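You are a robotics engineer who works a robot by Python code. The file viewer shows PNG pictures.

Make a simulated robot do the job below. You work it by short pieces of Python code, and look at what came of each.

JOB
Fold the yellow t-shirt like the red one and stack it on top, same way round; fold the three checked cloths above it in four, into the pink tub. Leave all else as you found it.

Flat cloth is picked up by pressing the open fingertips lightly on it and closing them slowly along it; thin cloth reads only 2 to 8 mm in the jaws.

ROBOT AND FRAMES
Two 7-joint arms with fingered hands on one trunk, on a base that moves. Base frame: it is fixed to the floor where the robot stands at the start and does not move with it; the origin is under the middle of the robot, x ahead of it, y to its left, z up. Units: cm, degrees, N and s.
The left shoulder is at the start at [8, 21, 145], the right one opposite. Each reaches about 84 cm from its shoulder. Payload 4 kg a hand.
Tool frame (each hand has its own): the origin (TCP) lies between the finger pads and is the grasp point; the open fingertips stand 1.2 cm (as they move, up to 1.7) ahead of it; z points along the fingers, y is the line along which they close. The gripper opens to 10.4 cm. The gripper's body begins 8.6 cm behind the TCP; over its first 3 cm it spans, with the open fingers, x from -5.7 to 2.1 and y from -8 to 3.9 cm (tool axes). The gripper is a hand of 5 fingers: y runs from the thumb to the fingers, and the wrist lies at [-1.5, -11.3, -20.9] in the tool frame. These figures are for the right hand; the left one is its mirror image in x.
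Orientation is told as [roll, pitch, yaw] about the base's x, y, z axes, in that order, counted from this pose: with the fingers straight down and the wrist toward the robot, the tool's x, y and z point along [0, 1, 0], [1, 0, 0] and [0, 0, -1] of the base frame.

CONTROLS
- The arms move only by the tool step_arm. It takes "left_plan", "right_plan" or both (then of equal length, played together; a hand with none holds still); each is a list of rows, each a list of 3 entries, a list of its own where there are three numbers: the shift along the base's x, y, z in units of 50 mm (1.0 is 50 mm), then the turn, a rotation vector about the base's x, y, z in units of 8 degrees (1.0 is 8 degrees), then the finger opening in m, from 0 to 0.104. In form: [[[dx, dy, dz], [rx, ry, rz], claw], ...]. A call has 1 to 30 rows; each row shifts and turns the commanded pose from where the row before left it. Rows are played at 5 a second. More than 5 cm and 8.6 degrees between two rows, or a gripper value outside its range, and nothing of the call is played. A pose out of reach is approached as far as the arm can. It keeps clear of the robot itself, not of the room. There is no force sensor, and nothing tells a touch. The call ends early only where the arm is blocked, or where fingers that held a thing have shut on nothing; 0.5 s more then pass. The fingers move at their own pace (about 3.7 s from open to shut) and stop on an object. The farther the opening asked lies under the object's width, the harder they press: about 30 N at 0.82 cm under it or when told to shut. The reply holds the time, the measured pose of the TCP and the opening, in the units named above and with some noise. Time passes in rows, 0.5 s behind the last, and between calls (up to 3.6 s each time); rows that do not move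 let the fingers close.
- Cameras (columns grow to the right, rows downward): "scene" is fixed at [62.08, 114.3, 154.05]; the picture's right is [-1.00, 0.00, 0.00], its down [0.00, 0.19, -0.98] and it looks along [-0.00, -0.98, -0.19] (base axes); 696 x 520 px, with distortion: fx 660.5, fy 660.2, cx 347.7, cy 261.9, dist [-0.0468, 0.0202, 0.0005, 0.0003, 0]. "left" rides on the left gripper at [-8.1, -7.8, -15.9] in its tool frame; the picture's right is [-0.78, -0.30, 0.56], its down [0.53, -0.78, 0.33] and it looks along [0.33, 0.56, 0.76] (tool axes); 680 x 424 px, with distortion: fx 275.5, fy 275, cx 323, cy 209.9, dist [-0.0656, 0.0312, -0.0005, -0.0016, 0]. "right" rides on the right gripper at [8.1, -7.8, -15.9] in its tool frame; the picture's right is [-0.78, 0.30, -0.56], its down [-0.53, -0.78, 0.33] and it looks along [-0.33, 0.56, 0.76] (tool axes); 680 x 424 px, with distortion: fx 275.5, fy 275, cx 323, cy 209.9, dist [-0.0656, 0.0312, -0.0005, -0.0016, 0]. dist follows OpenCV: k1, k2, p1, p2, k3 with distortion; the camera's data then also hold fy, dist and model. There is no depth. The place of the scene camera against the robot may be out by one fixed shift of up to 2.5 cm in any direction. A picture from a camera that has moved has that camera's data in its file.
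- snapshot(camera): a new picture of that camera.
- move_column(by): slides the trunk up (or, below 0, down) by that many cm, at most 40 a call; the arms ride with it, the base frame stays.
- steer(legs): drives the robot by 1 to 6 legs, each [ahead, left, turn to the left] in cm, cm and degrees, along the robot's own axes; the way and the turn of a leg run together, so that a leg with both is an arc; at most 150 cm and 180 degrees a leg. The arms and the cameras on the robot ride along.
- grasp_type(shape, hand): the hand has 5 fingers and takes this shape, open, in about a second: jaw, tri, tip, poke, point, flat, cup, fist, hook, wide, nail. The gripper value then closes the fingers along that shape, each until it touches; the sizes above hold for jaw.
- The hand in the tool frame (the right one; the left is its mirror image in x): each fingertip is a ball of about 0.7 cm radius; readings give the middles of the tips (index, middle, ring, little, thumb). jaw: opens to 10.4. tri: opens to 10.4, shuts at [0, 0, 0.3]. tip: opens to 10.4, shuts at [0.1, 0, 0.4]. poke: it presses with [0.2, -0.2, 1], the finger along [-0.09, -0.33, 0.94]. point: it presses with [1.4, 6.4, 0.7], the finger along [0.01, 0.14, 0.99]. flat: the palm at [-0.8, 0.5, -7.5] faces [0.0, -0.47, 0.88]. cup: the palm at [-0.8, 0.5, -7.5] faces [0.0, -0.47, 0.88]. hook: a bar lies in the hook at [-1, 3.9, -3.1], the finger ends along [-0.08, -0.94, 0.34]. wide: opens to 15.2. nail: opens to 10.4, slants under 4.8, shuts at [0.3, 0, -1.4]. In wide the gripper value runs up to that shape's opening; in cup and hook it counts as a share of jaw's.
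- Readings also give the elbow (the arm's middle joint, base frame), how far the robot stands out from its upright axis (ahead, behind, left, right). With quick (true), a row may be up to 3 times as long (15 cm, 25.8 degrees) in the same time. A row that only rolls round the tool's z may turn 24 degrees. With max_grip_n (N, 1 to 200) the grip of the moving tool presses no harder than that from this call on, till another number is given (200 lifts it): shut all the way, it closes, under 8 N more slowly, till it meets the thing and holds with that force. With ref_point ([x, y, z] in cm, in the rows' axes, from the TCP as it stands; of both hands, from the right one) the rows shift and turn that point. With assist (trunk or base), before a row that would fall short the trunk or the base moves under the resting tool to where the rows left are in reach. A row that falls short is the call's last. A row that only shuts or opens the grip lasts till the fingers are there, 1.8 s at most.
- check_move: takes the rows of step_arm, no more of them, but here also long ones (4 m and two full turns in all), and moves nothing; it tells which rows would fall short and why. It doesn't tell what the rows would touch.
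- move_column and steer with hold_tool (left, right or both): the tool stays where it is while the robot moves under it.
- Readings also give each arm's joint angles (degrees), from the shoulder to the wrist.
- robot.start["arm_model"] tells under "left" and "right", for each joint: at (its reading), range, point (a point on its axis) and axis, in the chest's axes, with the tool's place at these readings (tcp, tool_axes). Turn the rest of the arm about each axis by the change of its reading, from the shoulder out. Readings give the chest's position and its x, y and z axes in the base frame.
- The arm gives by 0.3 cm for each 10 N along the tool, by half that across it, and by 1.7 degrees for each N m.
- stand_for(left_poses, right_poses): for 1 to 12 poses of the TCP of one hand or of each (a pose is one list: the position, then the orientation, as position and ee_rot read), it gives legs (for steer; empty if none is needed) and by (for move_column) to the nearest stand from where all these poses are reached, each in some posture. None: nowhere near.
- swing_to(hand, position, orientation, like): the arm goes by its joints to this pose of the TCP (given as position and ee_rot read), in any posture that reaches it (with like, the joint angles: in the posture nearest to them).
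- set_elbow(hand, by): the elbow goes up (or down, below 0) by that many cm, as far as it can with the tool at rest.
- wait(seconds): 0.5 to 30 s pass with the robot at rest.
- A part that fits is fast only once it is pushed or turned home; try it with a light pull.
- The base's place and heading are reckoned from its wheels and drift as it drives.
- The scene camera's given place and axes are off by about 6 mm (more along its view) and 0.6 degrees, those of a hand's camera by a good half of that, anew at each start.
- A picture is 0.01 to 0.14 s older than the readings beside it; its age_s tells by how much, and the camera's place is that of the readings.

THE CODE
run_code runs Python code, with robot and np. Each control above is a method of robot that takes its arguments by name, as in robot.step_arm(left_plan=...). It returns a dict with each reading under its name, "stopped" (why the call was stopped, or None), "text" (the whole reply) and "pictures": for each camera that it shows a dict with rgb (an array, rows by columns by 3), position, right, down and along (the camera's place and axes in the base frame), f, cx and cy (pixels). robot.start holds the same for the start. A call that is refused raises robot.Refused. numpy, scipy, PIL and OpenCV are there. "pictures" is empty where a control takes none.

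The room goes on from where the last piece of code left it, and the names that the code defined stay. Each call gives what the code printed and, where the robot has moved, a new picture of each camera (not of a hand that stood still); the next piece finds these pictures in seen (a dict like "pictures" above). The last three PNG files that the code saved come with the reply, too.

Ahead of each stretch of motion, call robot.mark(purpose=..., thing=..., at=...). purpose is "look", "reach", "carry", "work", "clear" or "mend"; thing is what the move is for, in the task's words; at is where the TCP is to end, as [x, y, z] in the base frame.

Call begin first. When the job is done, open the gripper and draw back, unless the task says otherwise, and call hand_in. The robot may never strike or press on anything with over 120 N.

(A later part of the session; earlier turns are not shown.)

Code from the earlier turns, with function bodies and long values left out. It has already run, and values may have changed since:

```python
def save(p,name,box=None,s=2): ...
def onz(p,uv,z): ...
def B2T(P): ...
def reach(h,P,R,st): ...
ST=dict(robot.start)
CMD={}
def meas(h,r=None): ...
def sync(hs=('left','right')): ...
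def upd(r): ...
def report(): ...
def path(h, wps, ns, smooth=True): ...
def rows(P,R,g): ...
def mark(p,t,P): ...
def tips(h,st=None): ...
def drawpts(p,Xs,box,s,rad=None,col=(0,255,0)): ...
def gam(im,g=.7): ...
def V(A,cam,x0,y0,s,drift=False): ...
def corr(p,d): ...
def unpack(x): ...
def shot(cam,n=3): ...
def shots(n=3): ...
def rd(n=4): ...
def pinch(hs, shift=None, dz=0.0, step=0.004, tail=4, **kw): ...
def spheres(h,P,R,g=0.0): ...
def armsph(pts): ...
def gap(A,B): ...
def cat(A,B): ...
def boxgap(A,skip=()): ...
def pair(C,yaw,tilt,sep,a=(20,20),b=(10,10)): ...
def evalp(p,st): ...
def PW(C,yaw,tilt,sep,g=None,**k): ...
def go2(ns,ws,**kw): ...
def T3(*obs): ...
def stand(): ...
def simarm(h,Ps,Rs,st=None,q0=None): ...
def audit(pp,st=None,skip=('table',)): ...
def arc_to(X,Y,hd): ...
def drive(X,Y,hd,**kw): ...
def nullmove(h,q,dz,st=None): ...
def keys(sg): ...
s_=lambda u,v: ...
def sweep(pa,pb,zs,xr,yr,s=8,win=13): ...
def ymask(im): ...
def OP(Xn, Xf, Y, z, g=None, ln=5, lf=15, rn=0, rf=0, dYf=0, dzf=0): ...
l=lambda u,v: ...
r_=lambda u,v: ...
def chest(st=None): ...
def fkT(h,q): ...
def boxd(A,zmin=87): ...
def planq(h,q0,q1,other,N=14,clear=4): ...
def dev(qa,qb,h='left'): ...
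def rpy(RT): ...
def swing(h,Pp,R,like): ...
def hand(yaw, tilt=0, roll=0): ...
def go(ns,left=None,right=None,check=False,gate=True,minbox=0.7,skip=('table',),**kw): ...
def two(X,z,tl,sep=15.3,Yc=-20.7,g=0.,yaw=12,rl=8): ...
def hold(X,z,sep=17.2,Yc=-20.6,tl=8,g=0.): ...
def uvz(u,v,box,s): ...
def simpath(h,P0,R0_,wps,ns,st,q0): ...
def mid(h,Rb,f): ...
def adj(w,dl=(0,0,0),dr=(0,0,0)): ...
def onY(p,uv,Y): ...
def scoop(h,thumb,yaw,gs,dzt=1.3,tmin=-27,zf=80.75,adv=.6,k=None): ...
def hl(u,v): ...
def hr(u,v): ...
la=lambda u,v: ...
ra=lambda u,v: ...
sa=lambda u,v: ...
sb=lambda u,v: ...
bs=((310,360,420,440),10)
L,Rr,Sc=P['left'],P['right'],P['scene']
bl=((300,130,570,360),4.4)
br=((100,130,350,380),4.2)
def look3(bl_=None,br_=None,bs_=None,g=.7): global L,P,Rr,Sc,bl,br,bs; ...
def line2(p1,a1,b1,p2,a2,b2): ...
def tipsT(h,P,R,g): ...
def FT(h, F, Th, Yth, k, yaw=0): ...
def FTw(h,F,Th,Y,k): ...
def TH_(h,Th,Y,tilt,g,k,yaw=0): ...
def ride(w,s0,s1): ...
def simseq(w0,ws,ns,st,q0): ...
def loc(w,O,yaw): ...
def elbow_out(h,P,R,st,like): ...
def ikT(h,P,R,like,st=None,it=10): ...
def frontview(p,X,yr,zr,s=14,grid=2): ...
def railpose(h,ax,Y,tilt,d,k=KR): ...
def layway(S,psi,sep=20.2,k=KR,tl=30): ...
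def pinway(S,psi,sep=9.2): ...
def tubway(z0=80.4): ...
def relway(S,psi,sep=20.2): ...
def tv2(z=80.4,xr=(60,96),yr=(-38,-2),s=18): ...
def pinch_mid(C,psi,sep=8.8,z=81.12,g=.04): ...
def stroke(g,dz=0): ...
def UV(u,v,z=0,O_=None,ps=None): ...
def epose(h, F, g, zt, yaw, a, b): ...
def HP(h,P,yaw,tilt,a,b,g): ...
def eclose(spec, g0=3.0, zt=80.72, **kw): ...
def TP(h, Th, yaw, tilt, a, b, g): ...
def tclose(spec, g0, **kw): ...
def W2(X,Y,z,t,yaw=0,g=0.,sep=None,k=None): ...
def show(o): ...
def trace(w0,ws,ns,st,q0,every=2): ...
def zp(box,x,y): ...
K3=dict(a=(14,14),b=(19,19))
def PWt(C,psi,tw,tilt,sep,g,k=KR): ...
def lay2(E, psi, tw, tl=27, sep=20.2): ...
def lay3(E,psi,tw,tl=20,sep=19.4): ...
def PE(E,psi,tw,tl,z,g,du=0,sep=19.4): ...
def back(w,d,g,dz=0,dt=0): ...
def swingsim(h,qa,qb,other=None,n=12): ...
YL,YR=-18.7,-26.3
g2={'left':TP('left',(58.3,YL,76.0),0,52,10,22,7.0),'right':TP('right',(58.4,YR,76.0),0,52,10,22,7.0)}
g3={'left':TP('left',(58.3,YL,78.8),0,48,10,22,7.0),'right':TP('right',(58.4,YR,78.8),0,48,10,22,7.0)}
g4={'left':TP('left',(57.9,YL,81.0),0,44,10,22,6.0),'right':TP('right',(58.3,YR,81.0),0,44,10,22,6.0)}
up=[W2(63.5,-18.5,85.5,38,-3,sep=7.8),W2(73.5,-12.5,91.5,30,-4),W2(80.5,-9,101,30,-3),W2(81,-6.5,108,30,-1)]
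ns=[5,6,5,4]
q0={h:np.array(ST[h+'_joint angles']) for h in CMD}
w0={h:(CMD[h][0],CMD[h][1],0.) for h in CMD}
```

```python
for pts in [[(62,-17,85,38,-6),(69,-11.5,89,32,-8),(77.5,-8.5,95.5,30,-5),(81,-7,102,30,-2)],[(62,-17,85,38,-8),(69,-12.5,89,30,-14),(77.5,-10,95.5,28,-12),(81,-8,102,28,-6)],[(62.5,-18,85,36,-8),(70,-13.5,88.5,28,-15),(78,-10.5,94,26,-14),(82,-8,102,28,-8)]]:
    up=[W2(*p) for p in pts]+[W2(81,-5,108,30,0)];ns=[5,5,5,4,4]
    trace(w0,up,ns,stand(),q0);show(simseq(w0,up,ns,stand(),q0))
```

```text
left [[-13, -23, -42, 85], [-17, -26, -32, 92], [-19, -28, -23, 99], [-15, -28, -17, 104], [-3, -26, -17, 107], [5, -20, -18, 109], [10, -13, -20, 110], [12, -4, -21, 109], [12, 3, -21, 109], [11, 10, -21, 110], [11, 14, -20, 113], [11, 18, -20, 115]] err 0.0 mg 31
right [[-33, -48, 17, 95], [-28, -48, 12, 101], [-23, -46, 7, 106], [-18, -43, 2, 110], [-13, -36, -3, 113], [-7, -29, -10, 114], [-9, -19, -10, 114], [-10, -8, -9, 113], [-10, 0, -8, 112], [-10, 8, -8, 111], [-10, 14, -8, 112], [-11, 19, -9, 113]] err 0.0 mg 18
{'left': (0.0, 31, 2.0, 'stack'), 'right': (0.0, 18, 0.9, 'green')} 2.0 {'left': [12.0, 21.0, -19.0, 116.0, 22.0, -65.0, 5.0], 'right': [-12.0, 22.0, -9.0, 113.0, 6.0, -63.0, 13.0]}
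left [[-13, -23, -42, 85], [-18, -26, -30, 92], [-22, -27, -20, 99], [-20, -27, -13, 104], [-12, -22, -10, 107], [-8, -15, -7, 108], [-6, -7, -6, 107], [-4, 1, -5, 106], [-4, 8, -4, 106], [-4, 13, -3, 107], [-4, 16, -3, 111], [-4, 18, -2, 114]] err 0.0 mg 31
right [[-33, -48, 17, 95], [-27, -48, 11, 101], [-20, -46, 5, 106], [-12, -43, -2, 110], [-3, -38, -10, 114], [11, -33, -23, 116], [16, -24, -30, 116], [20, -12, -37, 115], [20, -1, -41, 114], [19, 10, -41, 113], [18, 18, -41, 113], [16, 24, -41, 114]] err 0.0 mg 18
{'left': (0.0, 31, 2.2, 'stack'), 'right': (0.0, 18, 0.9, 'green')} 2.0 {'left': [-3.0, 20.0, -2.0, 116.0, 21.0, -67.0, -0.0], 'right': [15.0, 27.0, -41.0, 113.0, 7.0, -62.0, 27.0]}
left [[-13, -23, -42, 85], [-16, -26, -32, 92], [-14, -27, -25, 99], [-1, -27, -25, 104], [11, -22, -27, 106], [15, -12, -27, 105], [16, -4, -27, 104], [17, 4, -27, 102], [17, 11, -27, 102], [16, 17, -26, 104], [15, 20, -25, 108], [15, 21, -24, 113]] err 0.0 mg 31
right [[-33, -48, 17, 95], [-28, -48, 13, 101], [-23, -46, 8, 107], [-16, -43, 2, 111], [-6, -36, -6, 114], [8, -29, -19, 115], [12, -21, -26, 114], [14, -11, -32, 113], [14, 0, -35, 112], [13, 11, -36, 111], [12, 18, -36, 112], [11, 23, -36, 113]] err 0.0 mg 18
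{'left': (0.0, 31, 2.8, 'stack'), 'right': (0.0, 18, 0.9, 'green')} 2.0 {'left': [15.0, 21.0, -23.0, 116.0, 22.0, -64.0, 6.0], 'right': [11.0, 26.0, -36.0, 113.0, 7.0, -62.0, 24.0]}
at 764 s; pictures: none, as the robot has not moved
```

```python
up=[W2(62,-17,85,38,-6,sep=7.8),W2(69,-11.8,89,32,-8),W2(77,-8.8,95.5,30,-5),W2(80.3,-7,102,30,-2),W2(80.3,-5,108.3,30,0)];ns=[5,5,5,4,4]
mark('carry','white checked cloth',(80.3,-5,108.3))
r=go2(ns,up)
look3(((200,100,600,424),2.3),((80,100,480,424),2.3),((230,290,400,500),4.5))
```

```text
t 769.2 stopped None base [27.1 -8.8] 0.3 chest z 124.15
left [ 80.37  -0.89 108.29] err [ 0.07  0.11 -0.01] [ 0.   0.4 -0. ] w 0.0 elbow [43. 14. 95.] q [ 11.  20. -18. 119.  22. -67.   5.]
right [ 80.33  -8.91 108.33] err [0.03 0.09 0.03] [-0.   0.3 -0.1] w 0.0 elbow [ 44. -29.  96.] q [-11.  22. -12. 115.   5. -65.  15.]
at 770 s; pictures: scene, right, left, l.png, r.png, s.png
```

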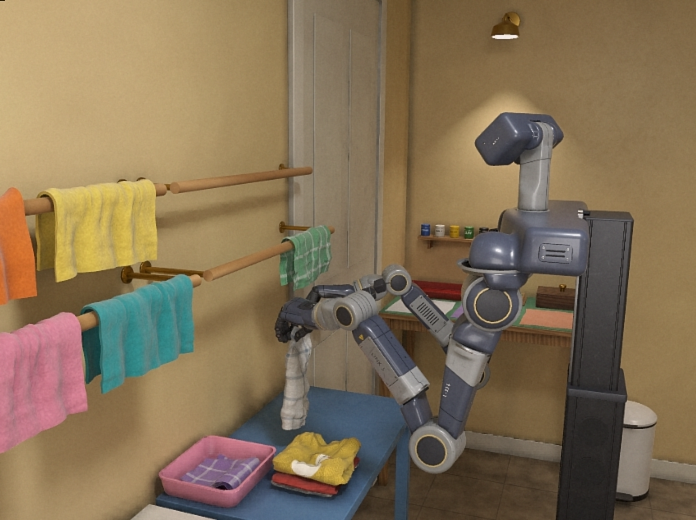

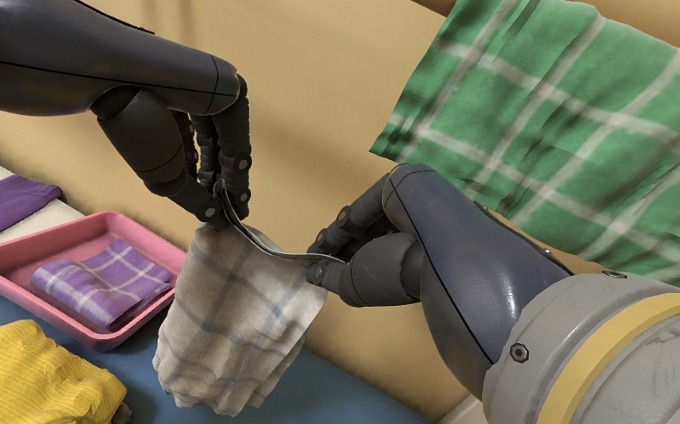

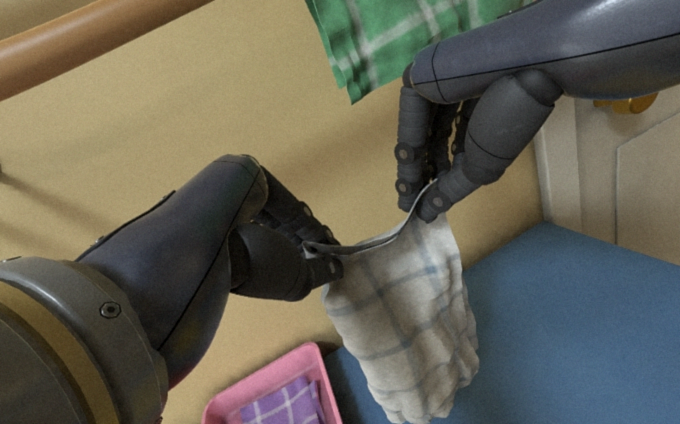

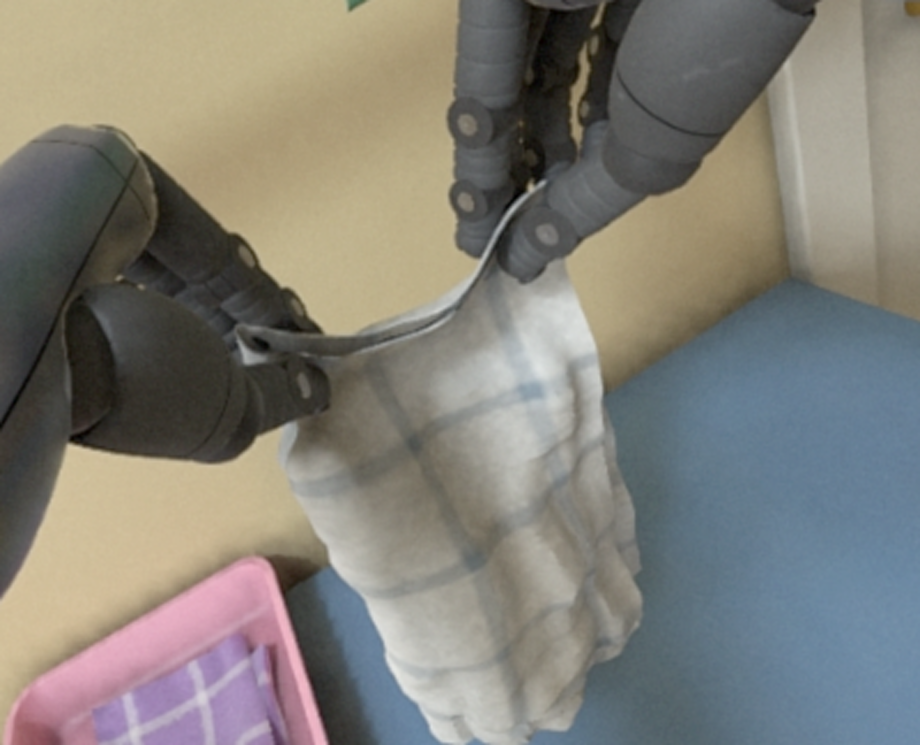

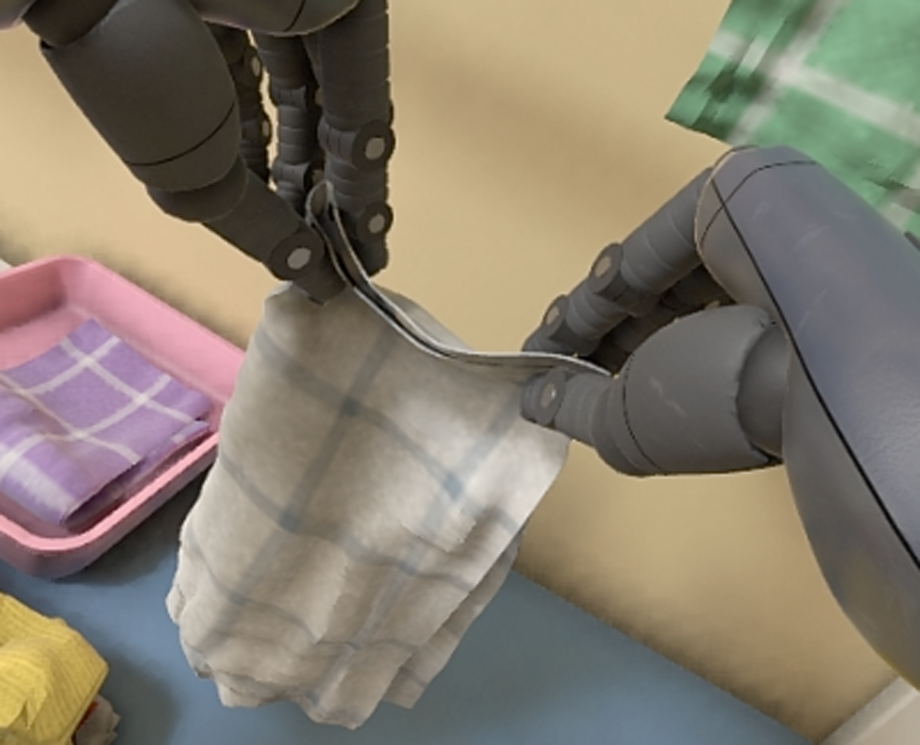

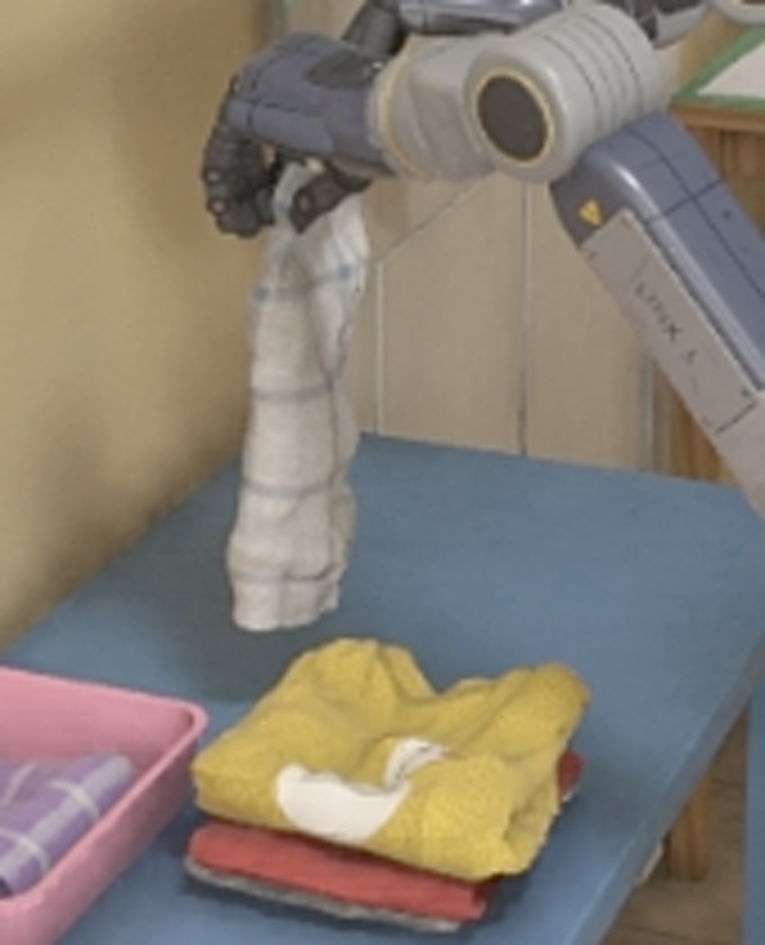

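```python
look3(((350,260,500,424),6),((140,270,330,424),5.5),((265,350,325,440),11),g=.9)
```

```text
at 770 s; pictures: l.png, r.png, s.png
```

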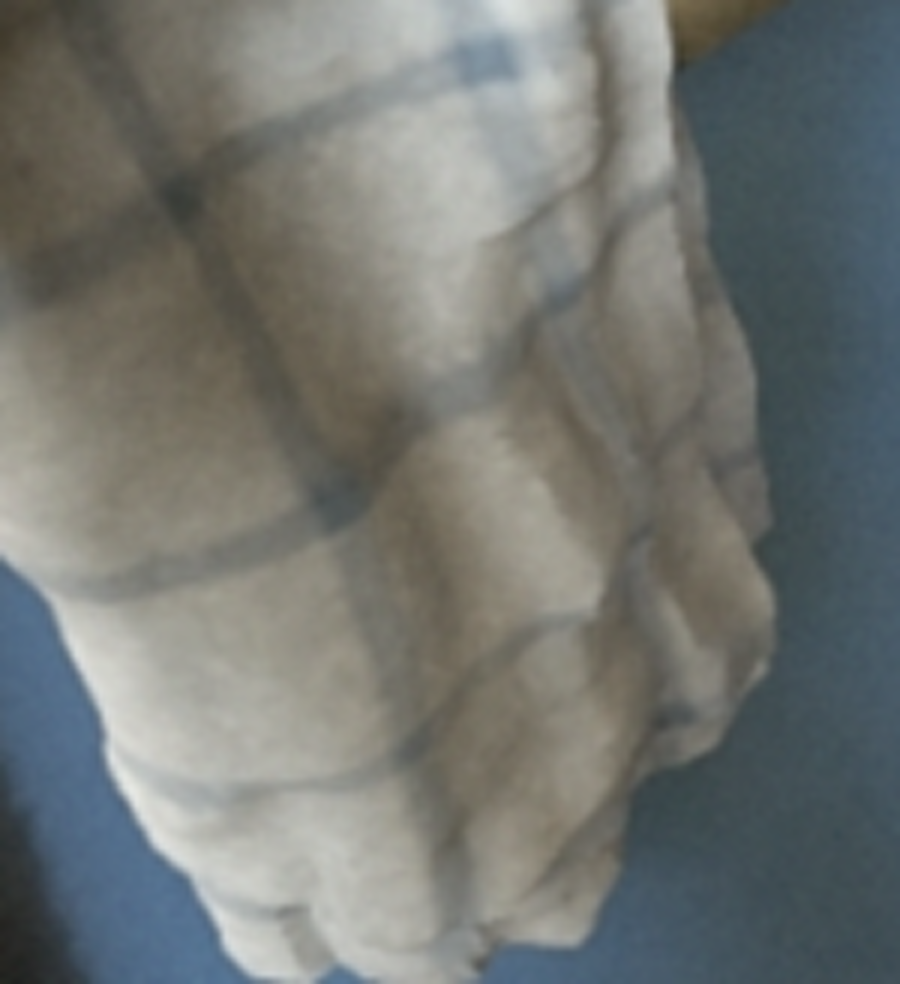

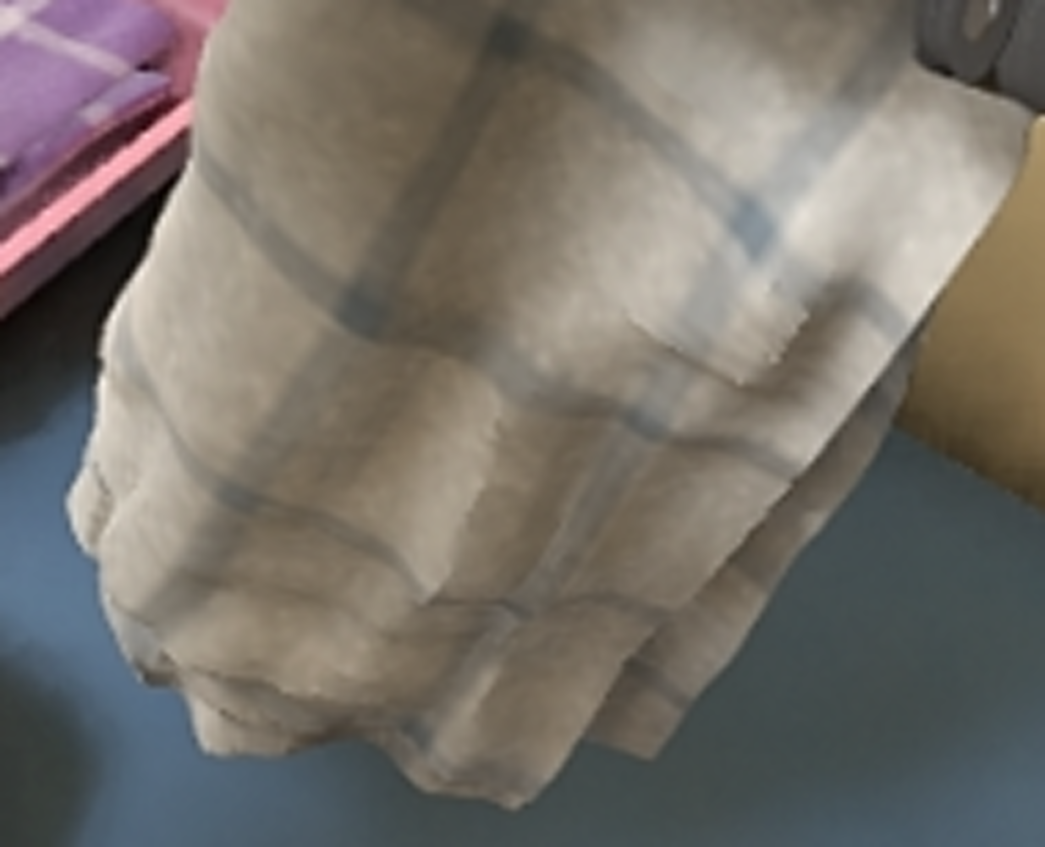

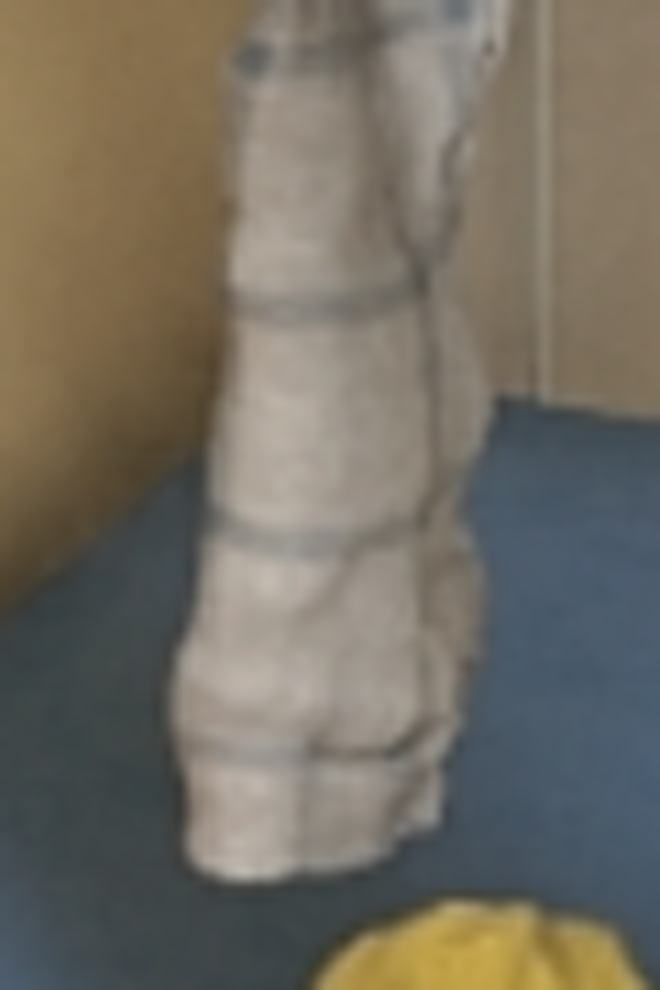

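```python
for n,a,b in [('s2 in',(183,197),(510,38)),('s2 out',(485,60),(752,228)),('s3 in',(340,503),(363,315)),('s3 out',(560,293),(645,420)),('s4 in',(413,753),(232,495)),('s4 out',(640,535),(515,608)),('s5 out',(675,718),(415,737)),('corner front',(765,675),(520,805)),('corner back',(765,530),(652,757)),('left low',(235,965),(68,510))]:
    print(n,T3((L,zp(bl,*a)),(Rr,zp(br,*b))))
```

```text
s2 in (array([ 80. ,  -3.2, 102.9]), [0.06, 0.06])
s2 out (array([ 79.8,  -7.7, 102.4]), [0.04, 0.04])
s3 in (array([78.7, -3.2, 97.9]), [0.03, 0.03])
s3 out (array([80. , -7.6, 97.5]), [0.04, 0.04])
s4 in (array([78. , -2.4, 93.3]), [0.06, 0.06])
s4 out (array([79.3, -7.2, 92.7]), [0.04, 0.04])
s5 out (array([79.3, -6.7, 88. ]), [0.03, 0.03])
corner front (array([80.5, -9. , 85.3]), [0.11, 0.11])
corner back (array([ 82.6, -11. ,  85.3]), [0.08, 0.08])
left low (array([81.1,  2.1, 85. ]), [0.14, 0.14])
at 770 s; pictures: none, as the robot has not moved
```

```python
Yc=17.3
ov=[W2(85,5,109.5,32),W2(92.5,16,109,34),W2(94.2,Yc,105,34),W2(91.5,Yc,103.3,34),W2(88.5,Yc,100.3,33),W2(86.5,Yc,96.3,31)]
ns=[6,7,4,3,4,4]
q0={h:np.array(ST[h+'_joint angles']) for h in CMD};w0={h:(CMD[h][0],CMD[h][1],0.) for h in CMD}
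ov=[W2(80.8,2,109.3,32),W2(86,12,109.5,33)]+ov[1:];ns=[4,4,4,4,3,4,4]
show(simseq(w0,ov,ns,stand(),q0))
mark('carry','white checked cloth',(86.5,Yc,96.3))
r=go2(ns,ov,minbox=0)
look3(((250,160,640,424),2.4),((20,160,400,424),2.4),((150,380,290,515),7))
```

```text
{'left': (0.0, 29, -0.0, 'teal'), 'right': (0.0, 32, 0.5, 'green')} 2.6 {'left': [36.0, 24.0, -7.0, 83.0, 63.0, -63.0, -47.0], 'right': [-36.0, 38.0, -15.0, 63.0, -34.0, -37.0, 59.0]}
t 776.2 stopped None base [27.1 -8.8] 0.3 chest z 124.15
left [86.45 21.33 96.33] err [-0.05  0.03  0.03] [-0.1 -0.1 -0.1] w 0.0 elbow [43. 18. 96.] q [ 33.  23.  -2.  83.  62. -65. -48.]
right [86.55 13.36 96.31] err [0.05 0.06 0.01] [-0.3  0.  -0.1] w 0.0 elbow [ 49. -20.  99.] q [-37.  38. -14.  63. -34. -37.  58.]
at 776 s; pictures: scene, right, left, l.png, r.png, s.png
```

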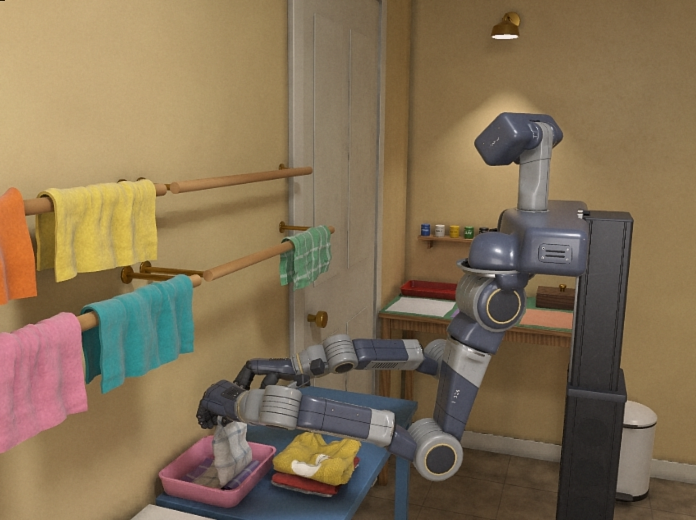

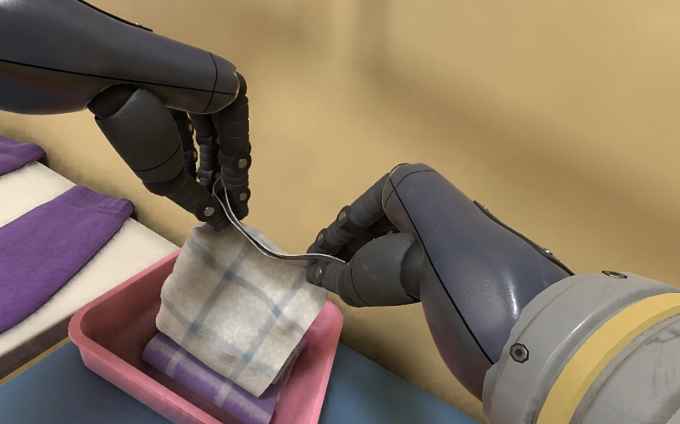

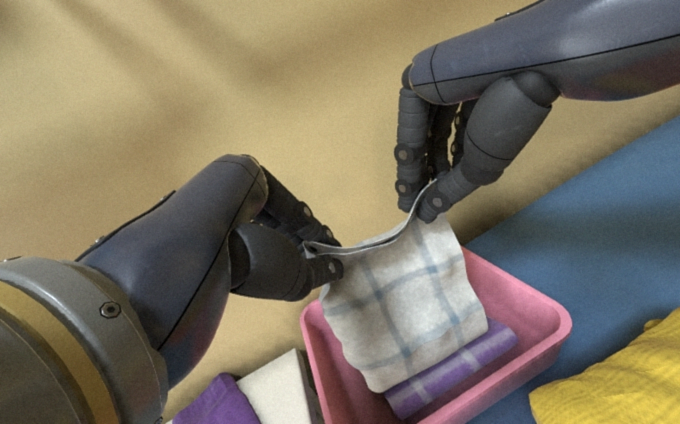

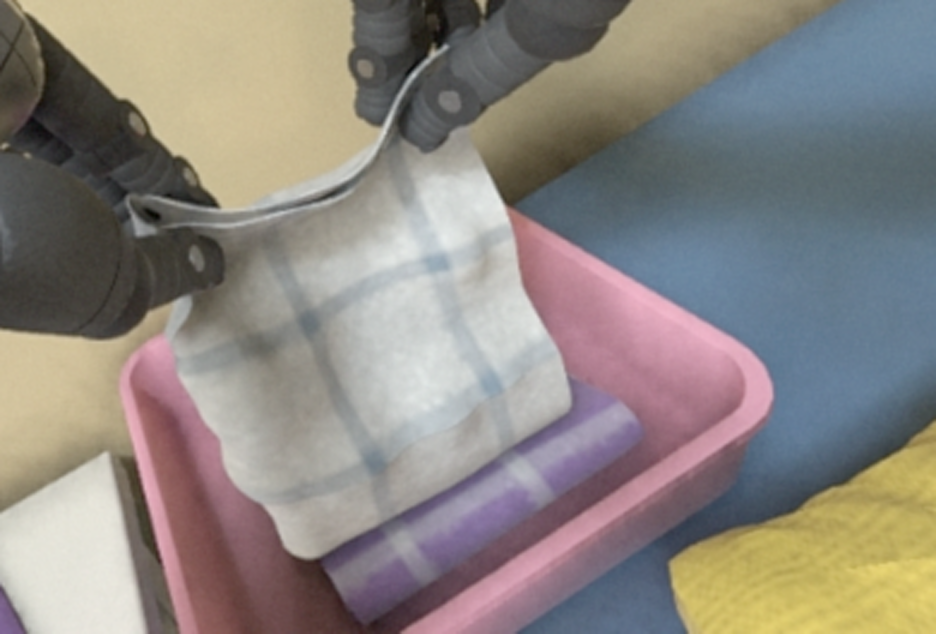

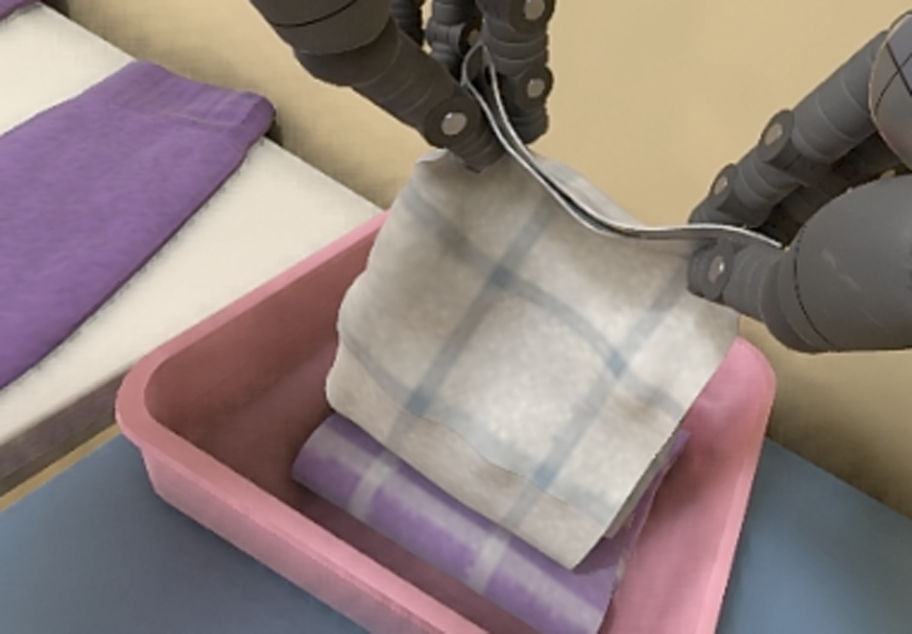

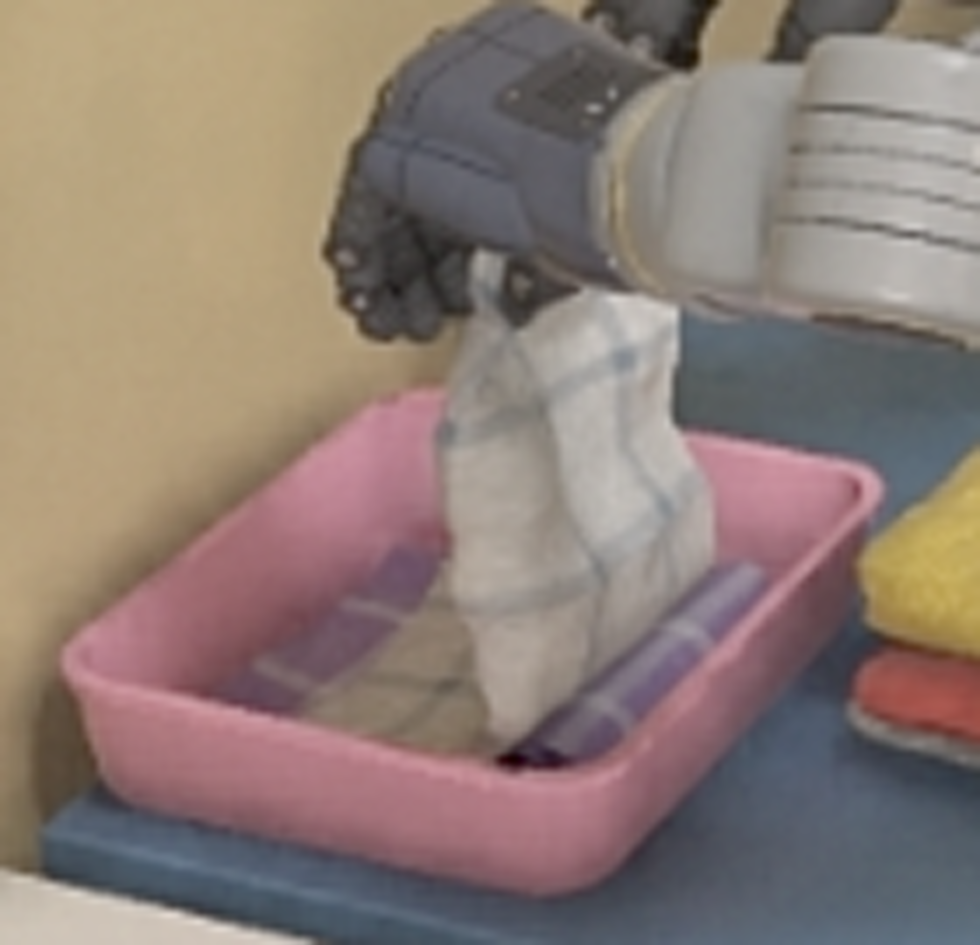

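```python
Sc=shot('scene',8);save(gam(Sc['rgb'],.8),'s.png',(170,440,260,500),11)
for px in [(305,712),(365,660),(425,605),(442,565),(420,700)]:
    print(px,[B2T(onz(Sc,zp(bs,*px),z)).round(1).tolist() for z in (81.4,82.0)])
print('purple edge/stripe',[B2T(onz(Sc,zp(bs,*px),81.4)).round(1).tolist() for px in [(222,690),(345,605),(395,550),(292,682)]])
print('mid',T3((L,zp(bl,373,462)),(Rr,zp(br,415,405))),T3((L,zp(bl,490,385)),(Rr,zp(br,543,477))),'belly',T3((L,zp(bl,305,558)),(Rr,zp(br,332,405))),T3((L,zp(bl,570,408)),(Rr,zp(br,572,568))))
print('purple apex',T3((L,zp(bl,368,622)),(Rr,zp(br,293,475))),T3((L,zp(bl,403,540)),(Rr,zp(br,375,475))))
```

```text
(305, 712) [[93.2, 22.2, 81.4], [92.6, 23.1, 82.0]]
(365, 660) [[93.2, 18.9, 81.4], [92.6, 19.8, 82.0]]
(425, 605) [[93.3, 15.3, 81.4], [92.7, 16.3, 82.0]]
(442, 565) [[94.2, 12.9, 81.4], [93.6, 13.9, 82.0]]
(420, 700) [[90.4, 20.4, 81.4], [89.8, 21.3, 82.0]]
purple edge/stripe [[96.3, 22.0, 81.4], [95.6, 16.2, 81.4], [96.1, 12.6, 81.4], [94.6, 20.9, 81.4]]
mid (array([83.8, 19.7, 86.7]), [0.01, 0.01]) (array([84.4, 14.9, 86.2]), [0.03, 0.03]) belly (array([85.4, 23.3, 82.1]), [0.02, 0.02]) (array([84.1, 12.4, 83.3]), [0.05, 0.05])
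purple apex (array([82.6, 22.3, 82. ]), [0.07, 0.07]) (array([83.5, 20. , 83. ]), [0.01, 0.01])
at 776 s; pictures: s.png
```

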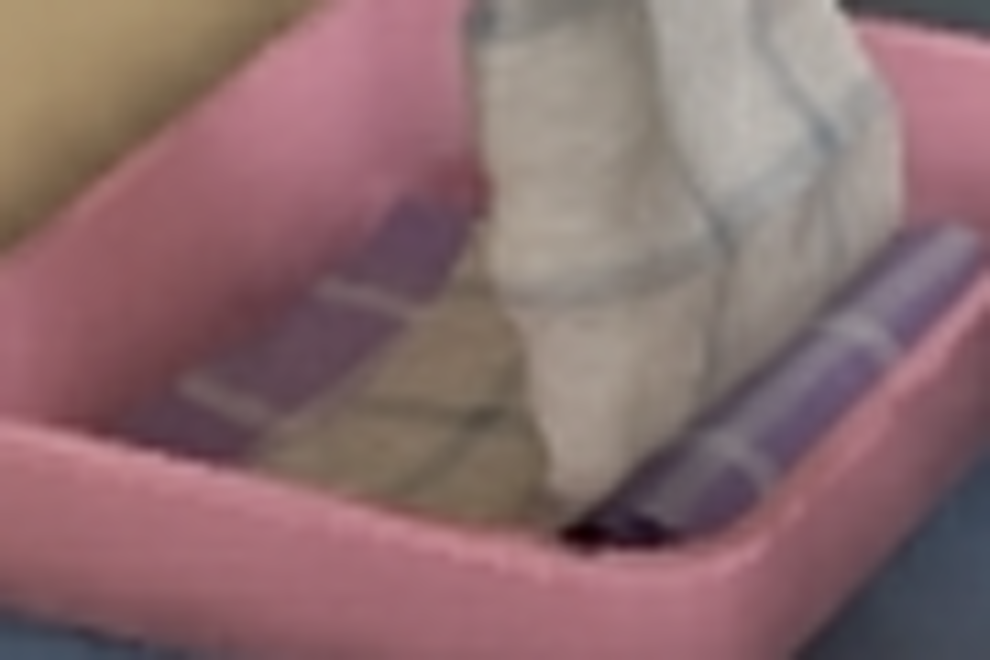

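```python
Yc=17.5
a3=[W2(83.3,Yc,93.4,27),W2(84.6,Yc,90.5,21,k=K3),W2(87.3,Yc,88.0,16,k=K3)]
mark('work','white checked cloth',(87.3,Yc,88))
r=go2([5,4,4],a3,minbox=-.3)
look3(((250,130,600,400),2.6),((70,130,420,400),2.6),((150,400,290,515),7))
```

```text
t 779.4 stopped None base [27.1 -8.8] 0.3 chest z 124.15
left [87.19 21.51 88.07] err [-0.11  0.01  0.07] [ 0.  -0.  -0.1] w 0.0 elbow [46. 19. 97.] q [ 32.  28.  -5.  70.  52. -66. -47.]
right [87.26 13.51 88.12] err [-0.04  0.01  0.12] [ 0.  -0.1  0. ] w 0.0 elbow [ 51. -19. 101.] q [-36.  43. -14.  48. -18. -36.  48.]
at 779 s; pictures: scene, right, left, l.png, r.png, s.png
```

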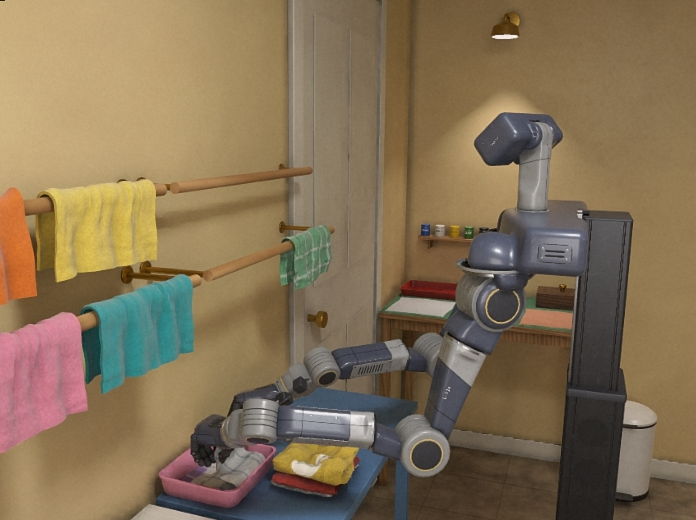

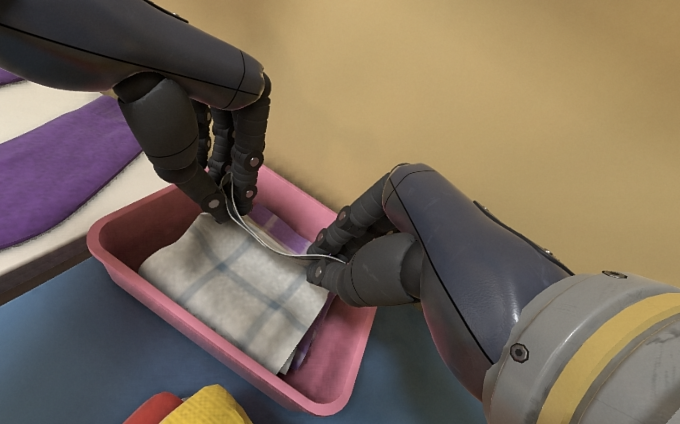

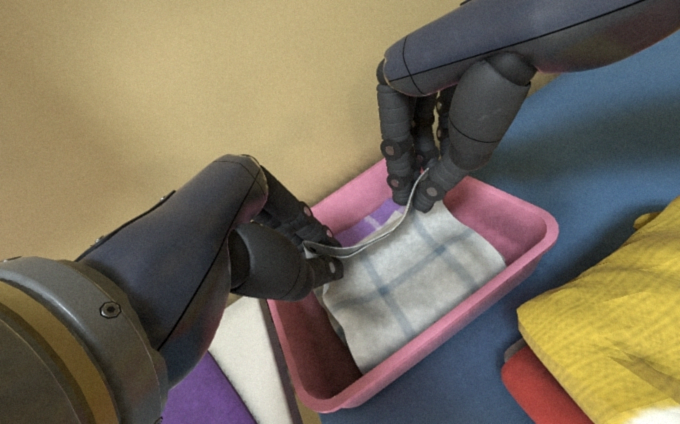

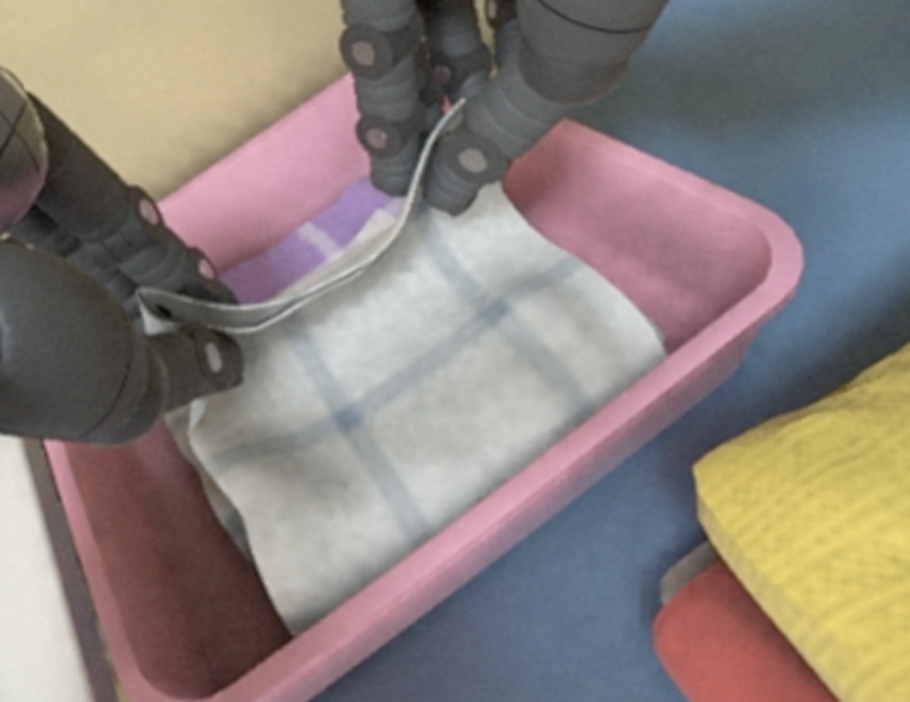

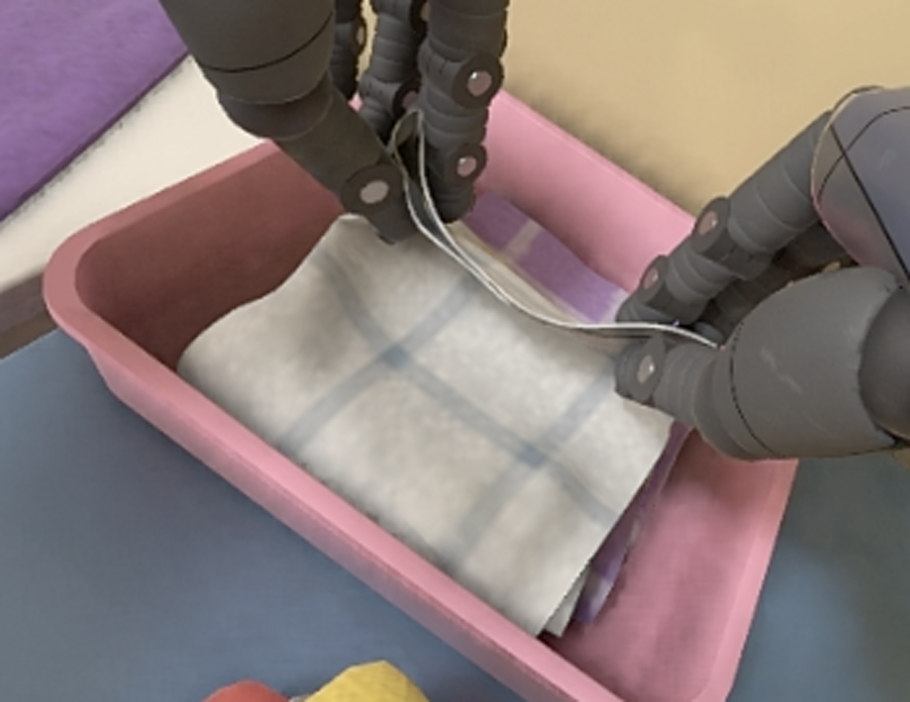

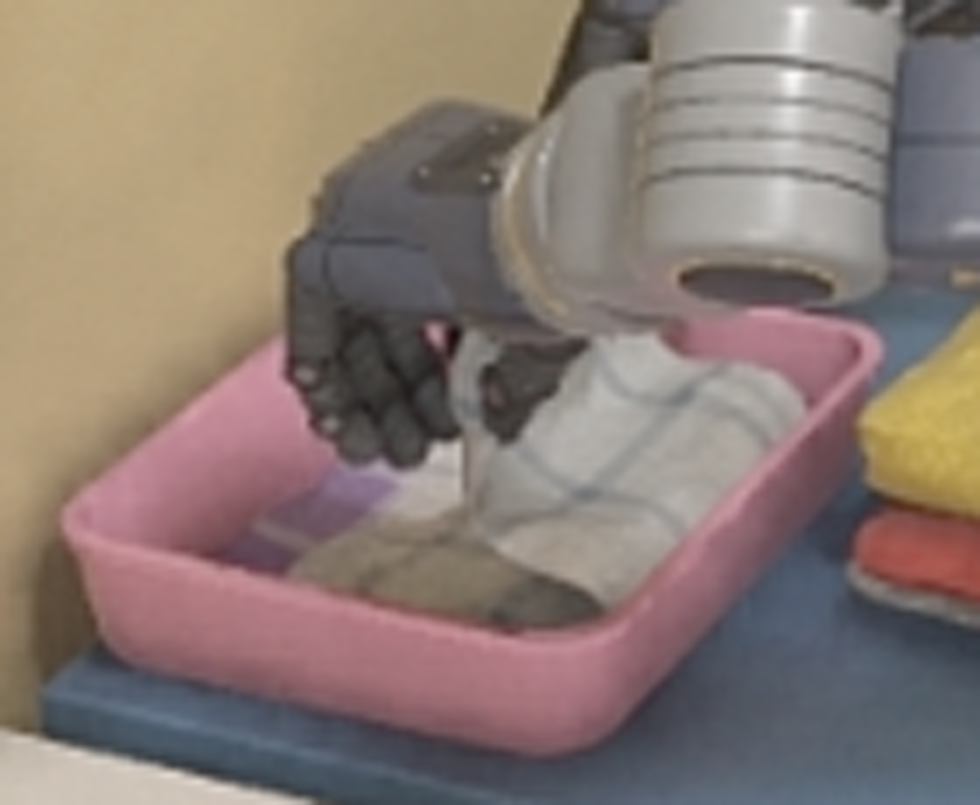

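```python
print('2nd',T3((L,zp(bl,347,417)),(Rr,zp(br,397,355))),T3((L,zp(bl,492,315)),(Rr,zp(br,533,458))))
print('near apex',T3((L,zp(bl,418,535)),(Rr,zp(br,287,445))))
print('end',[B2T(onz(L,zp(bl,378,211),z)).round(1).tolist() for z in (81.6,82.4)],[B2T(onz(Rr,zp(br,490,250),z)).round(1).tolist() for z in (81.6,82.4)])
print([[B2T(onz(Sc,zp(bs,*px),z)).round(1).tolist() for z in (81.6,82.4)] for px in [(290,570),(345,530),(400,480)]])
```

```text
2nd (array([84.7, 19.4, 84.3]), [0.05, 0.05]) (array([84.3, 14.6, 84.7]), [0.03, 0.03])
near apex (array([81.1, 19.8, 83.8]), [0.02, 0.02])
end [[93.2, 13.0, 81.6], [92.4, 13.3, 82.4]] [[92.8, 20.8, 81.6], [92.0, 20.6, 82.4]]
[[[93.5, 22.6, 81.6], [92.7, 23.8, 82.4]], [[93.3, 20.0, 81.6], [92.5, 21.2, 82.4]], [[93.3, 16.7, 81.6], [92.5, 18.0, 82.4]]]
at 779 s; pictures: none, as the robot has not moved
```

```python
a5=[W2(88.4,Yc,86.3,15,k=K3),W2(89.3,Yc,85.0,15,k=K3),W2(89.7,Yc,85.0,16,g=.013,k=K3),W2(90.6,Yc,85.2,18,g=.03,k=K3,sep=8.2),W2(91.3,Yc,89.5,20,g=.036,k=K3,sep=8.6),W2(88,Yc-1,95,20,g=.04,k=K3,sep=9.5)]
ns=[2,2,3,4,4,5]
mark('clear','white checked cloth',(88,Yc-1,95))
r=go2(ns,a5,minbox=-.5)
look3(((250,160,640,424),2.4),((20,160,400,424),2.4),None);tv2(82.6,(78,101),(5,30),26)
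```

```text
t 783.9 stopped None base [27.1 -8.8] 0.3 chest z 124.14
left [87.93 21.32 95.02] err [-0.07  0.07  0.02] [-0.1  0.1  0. ] w 3.9 elbow [46. 20. 97.] q [ 33.  31.  -6.  78.  53. -69. -40.]
right [87.93 11.77 95.01] err [-0.07  0.02  0.01] [-0.1  0.   0.1] w 4.11 elbow [ 52. -20. 101.] q [-32.  43. -16.  60. -14. -44.  42.]
at 784 s; pictures: scene, right, left, r.png, s.png, tv.png
```

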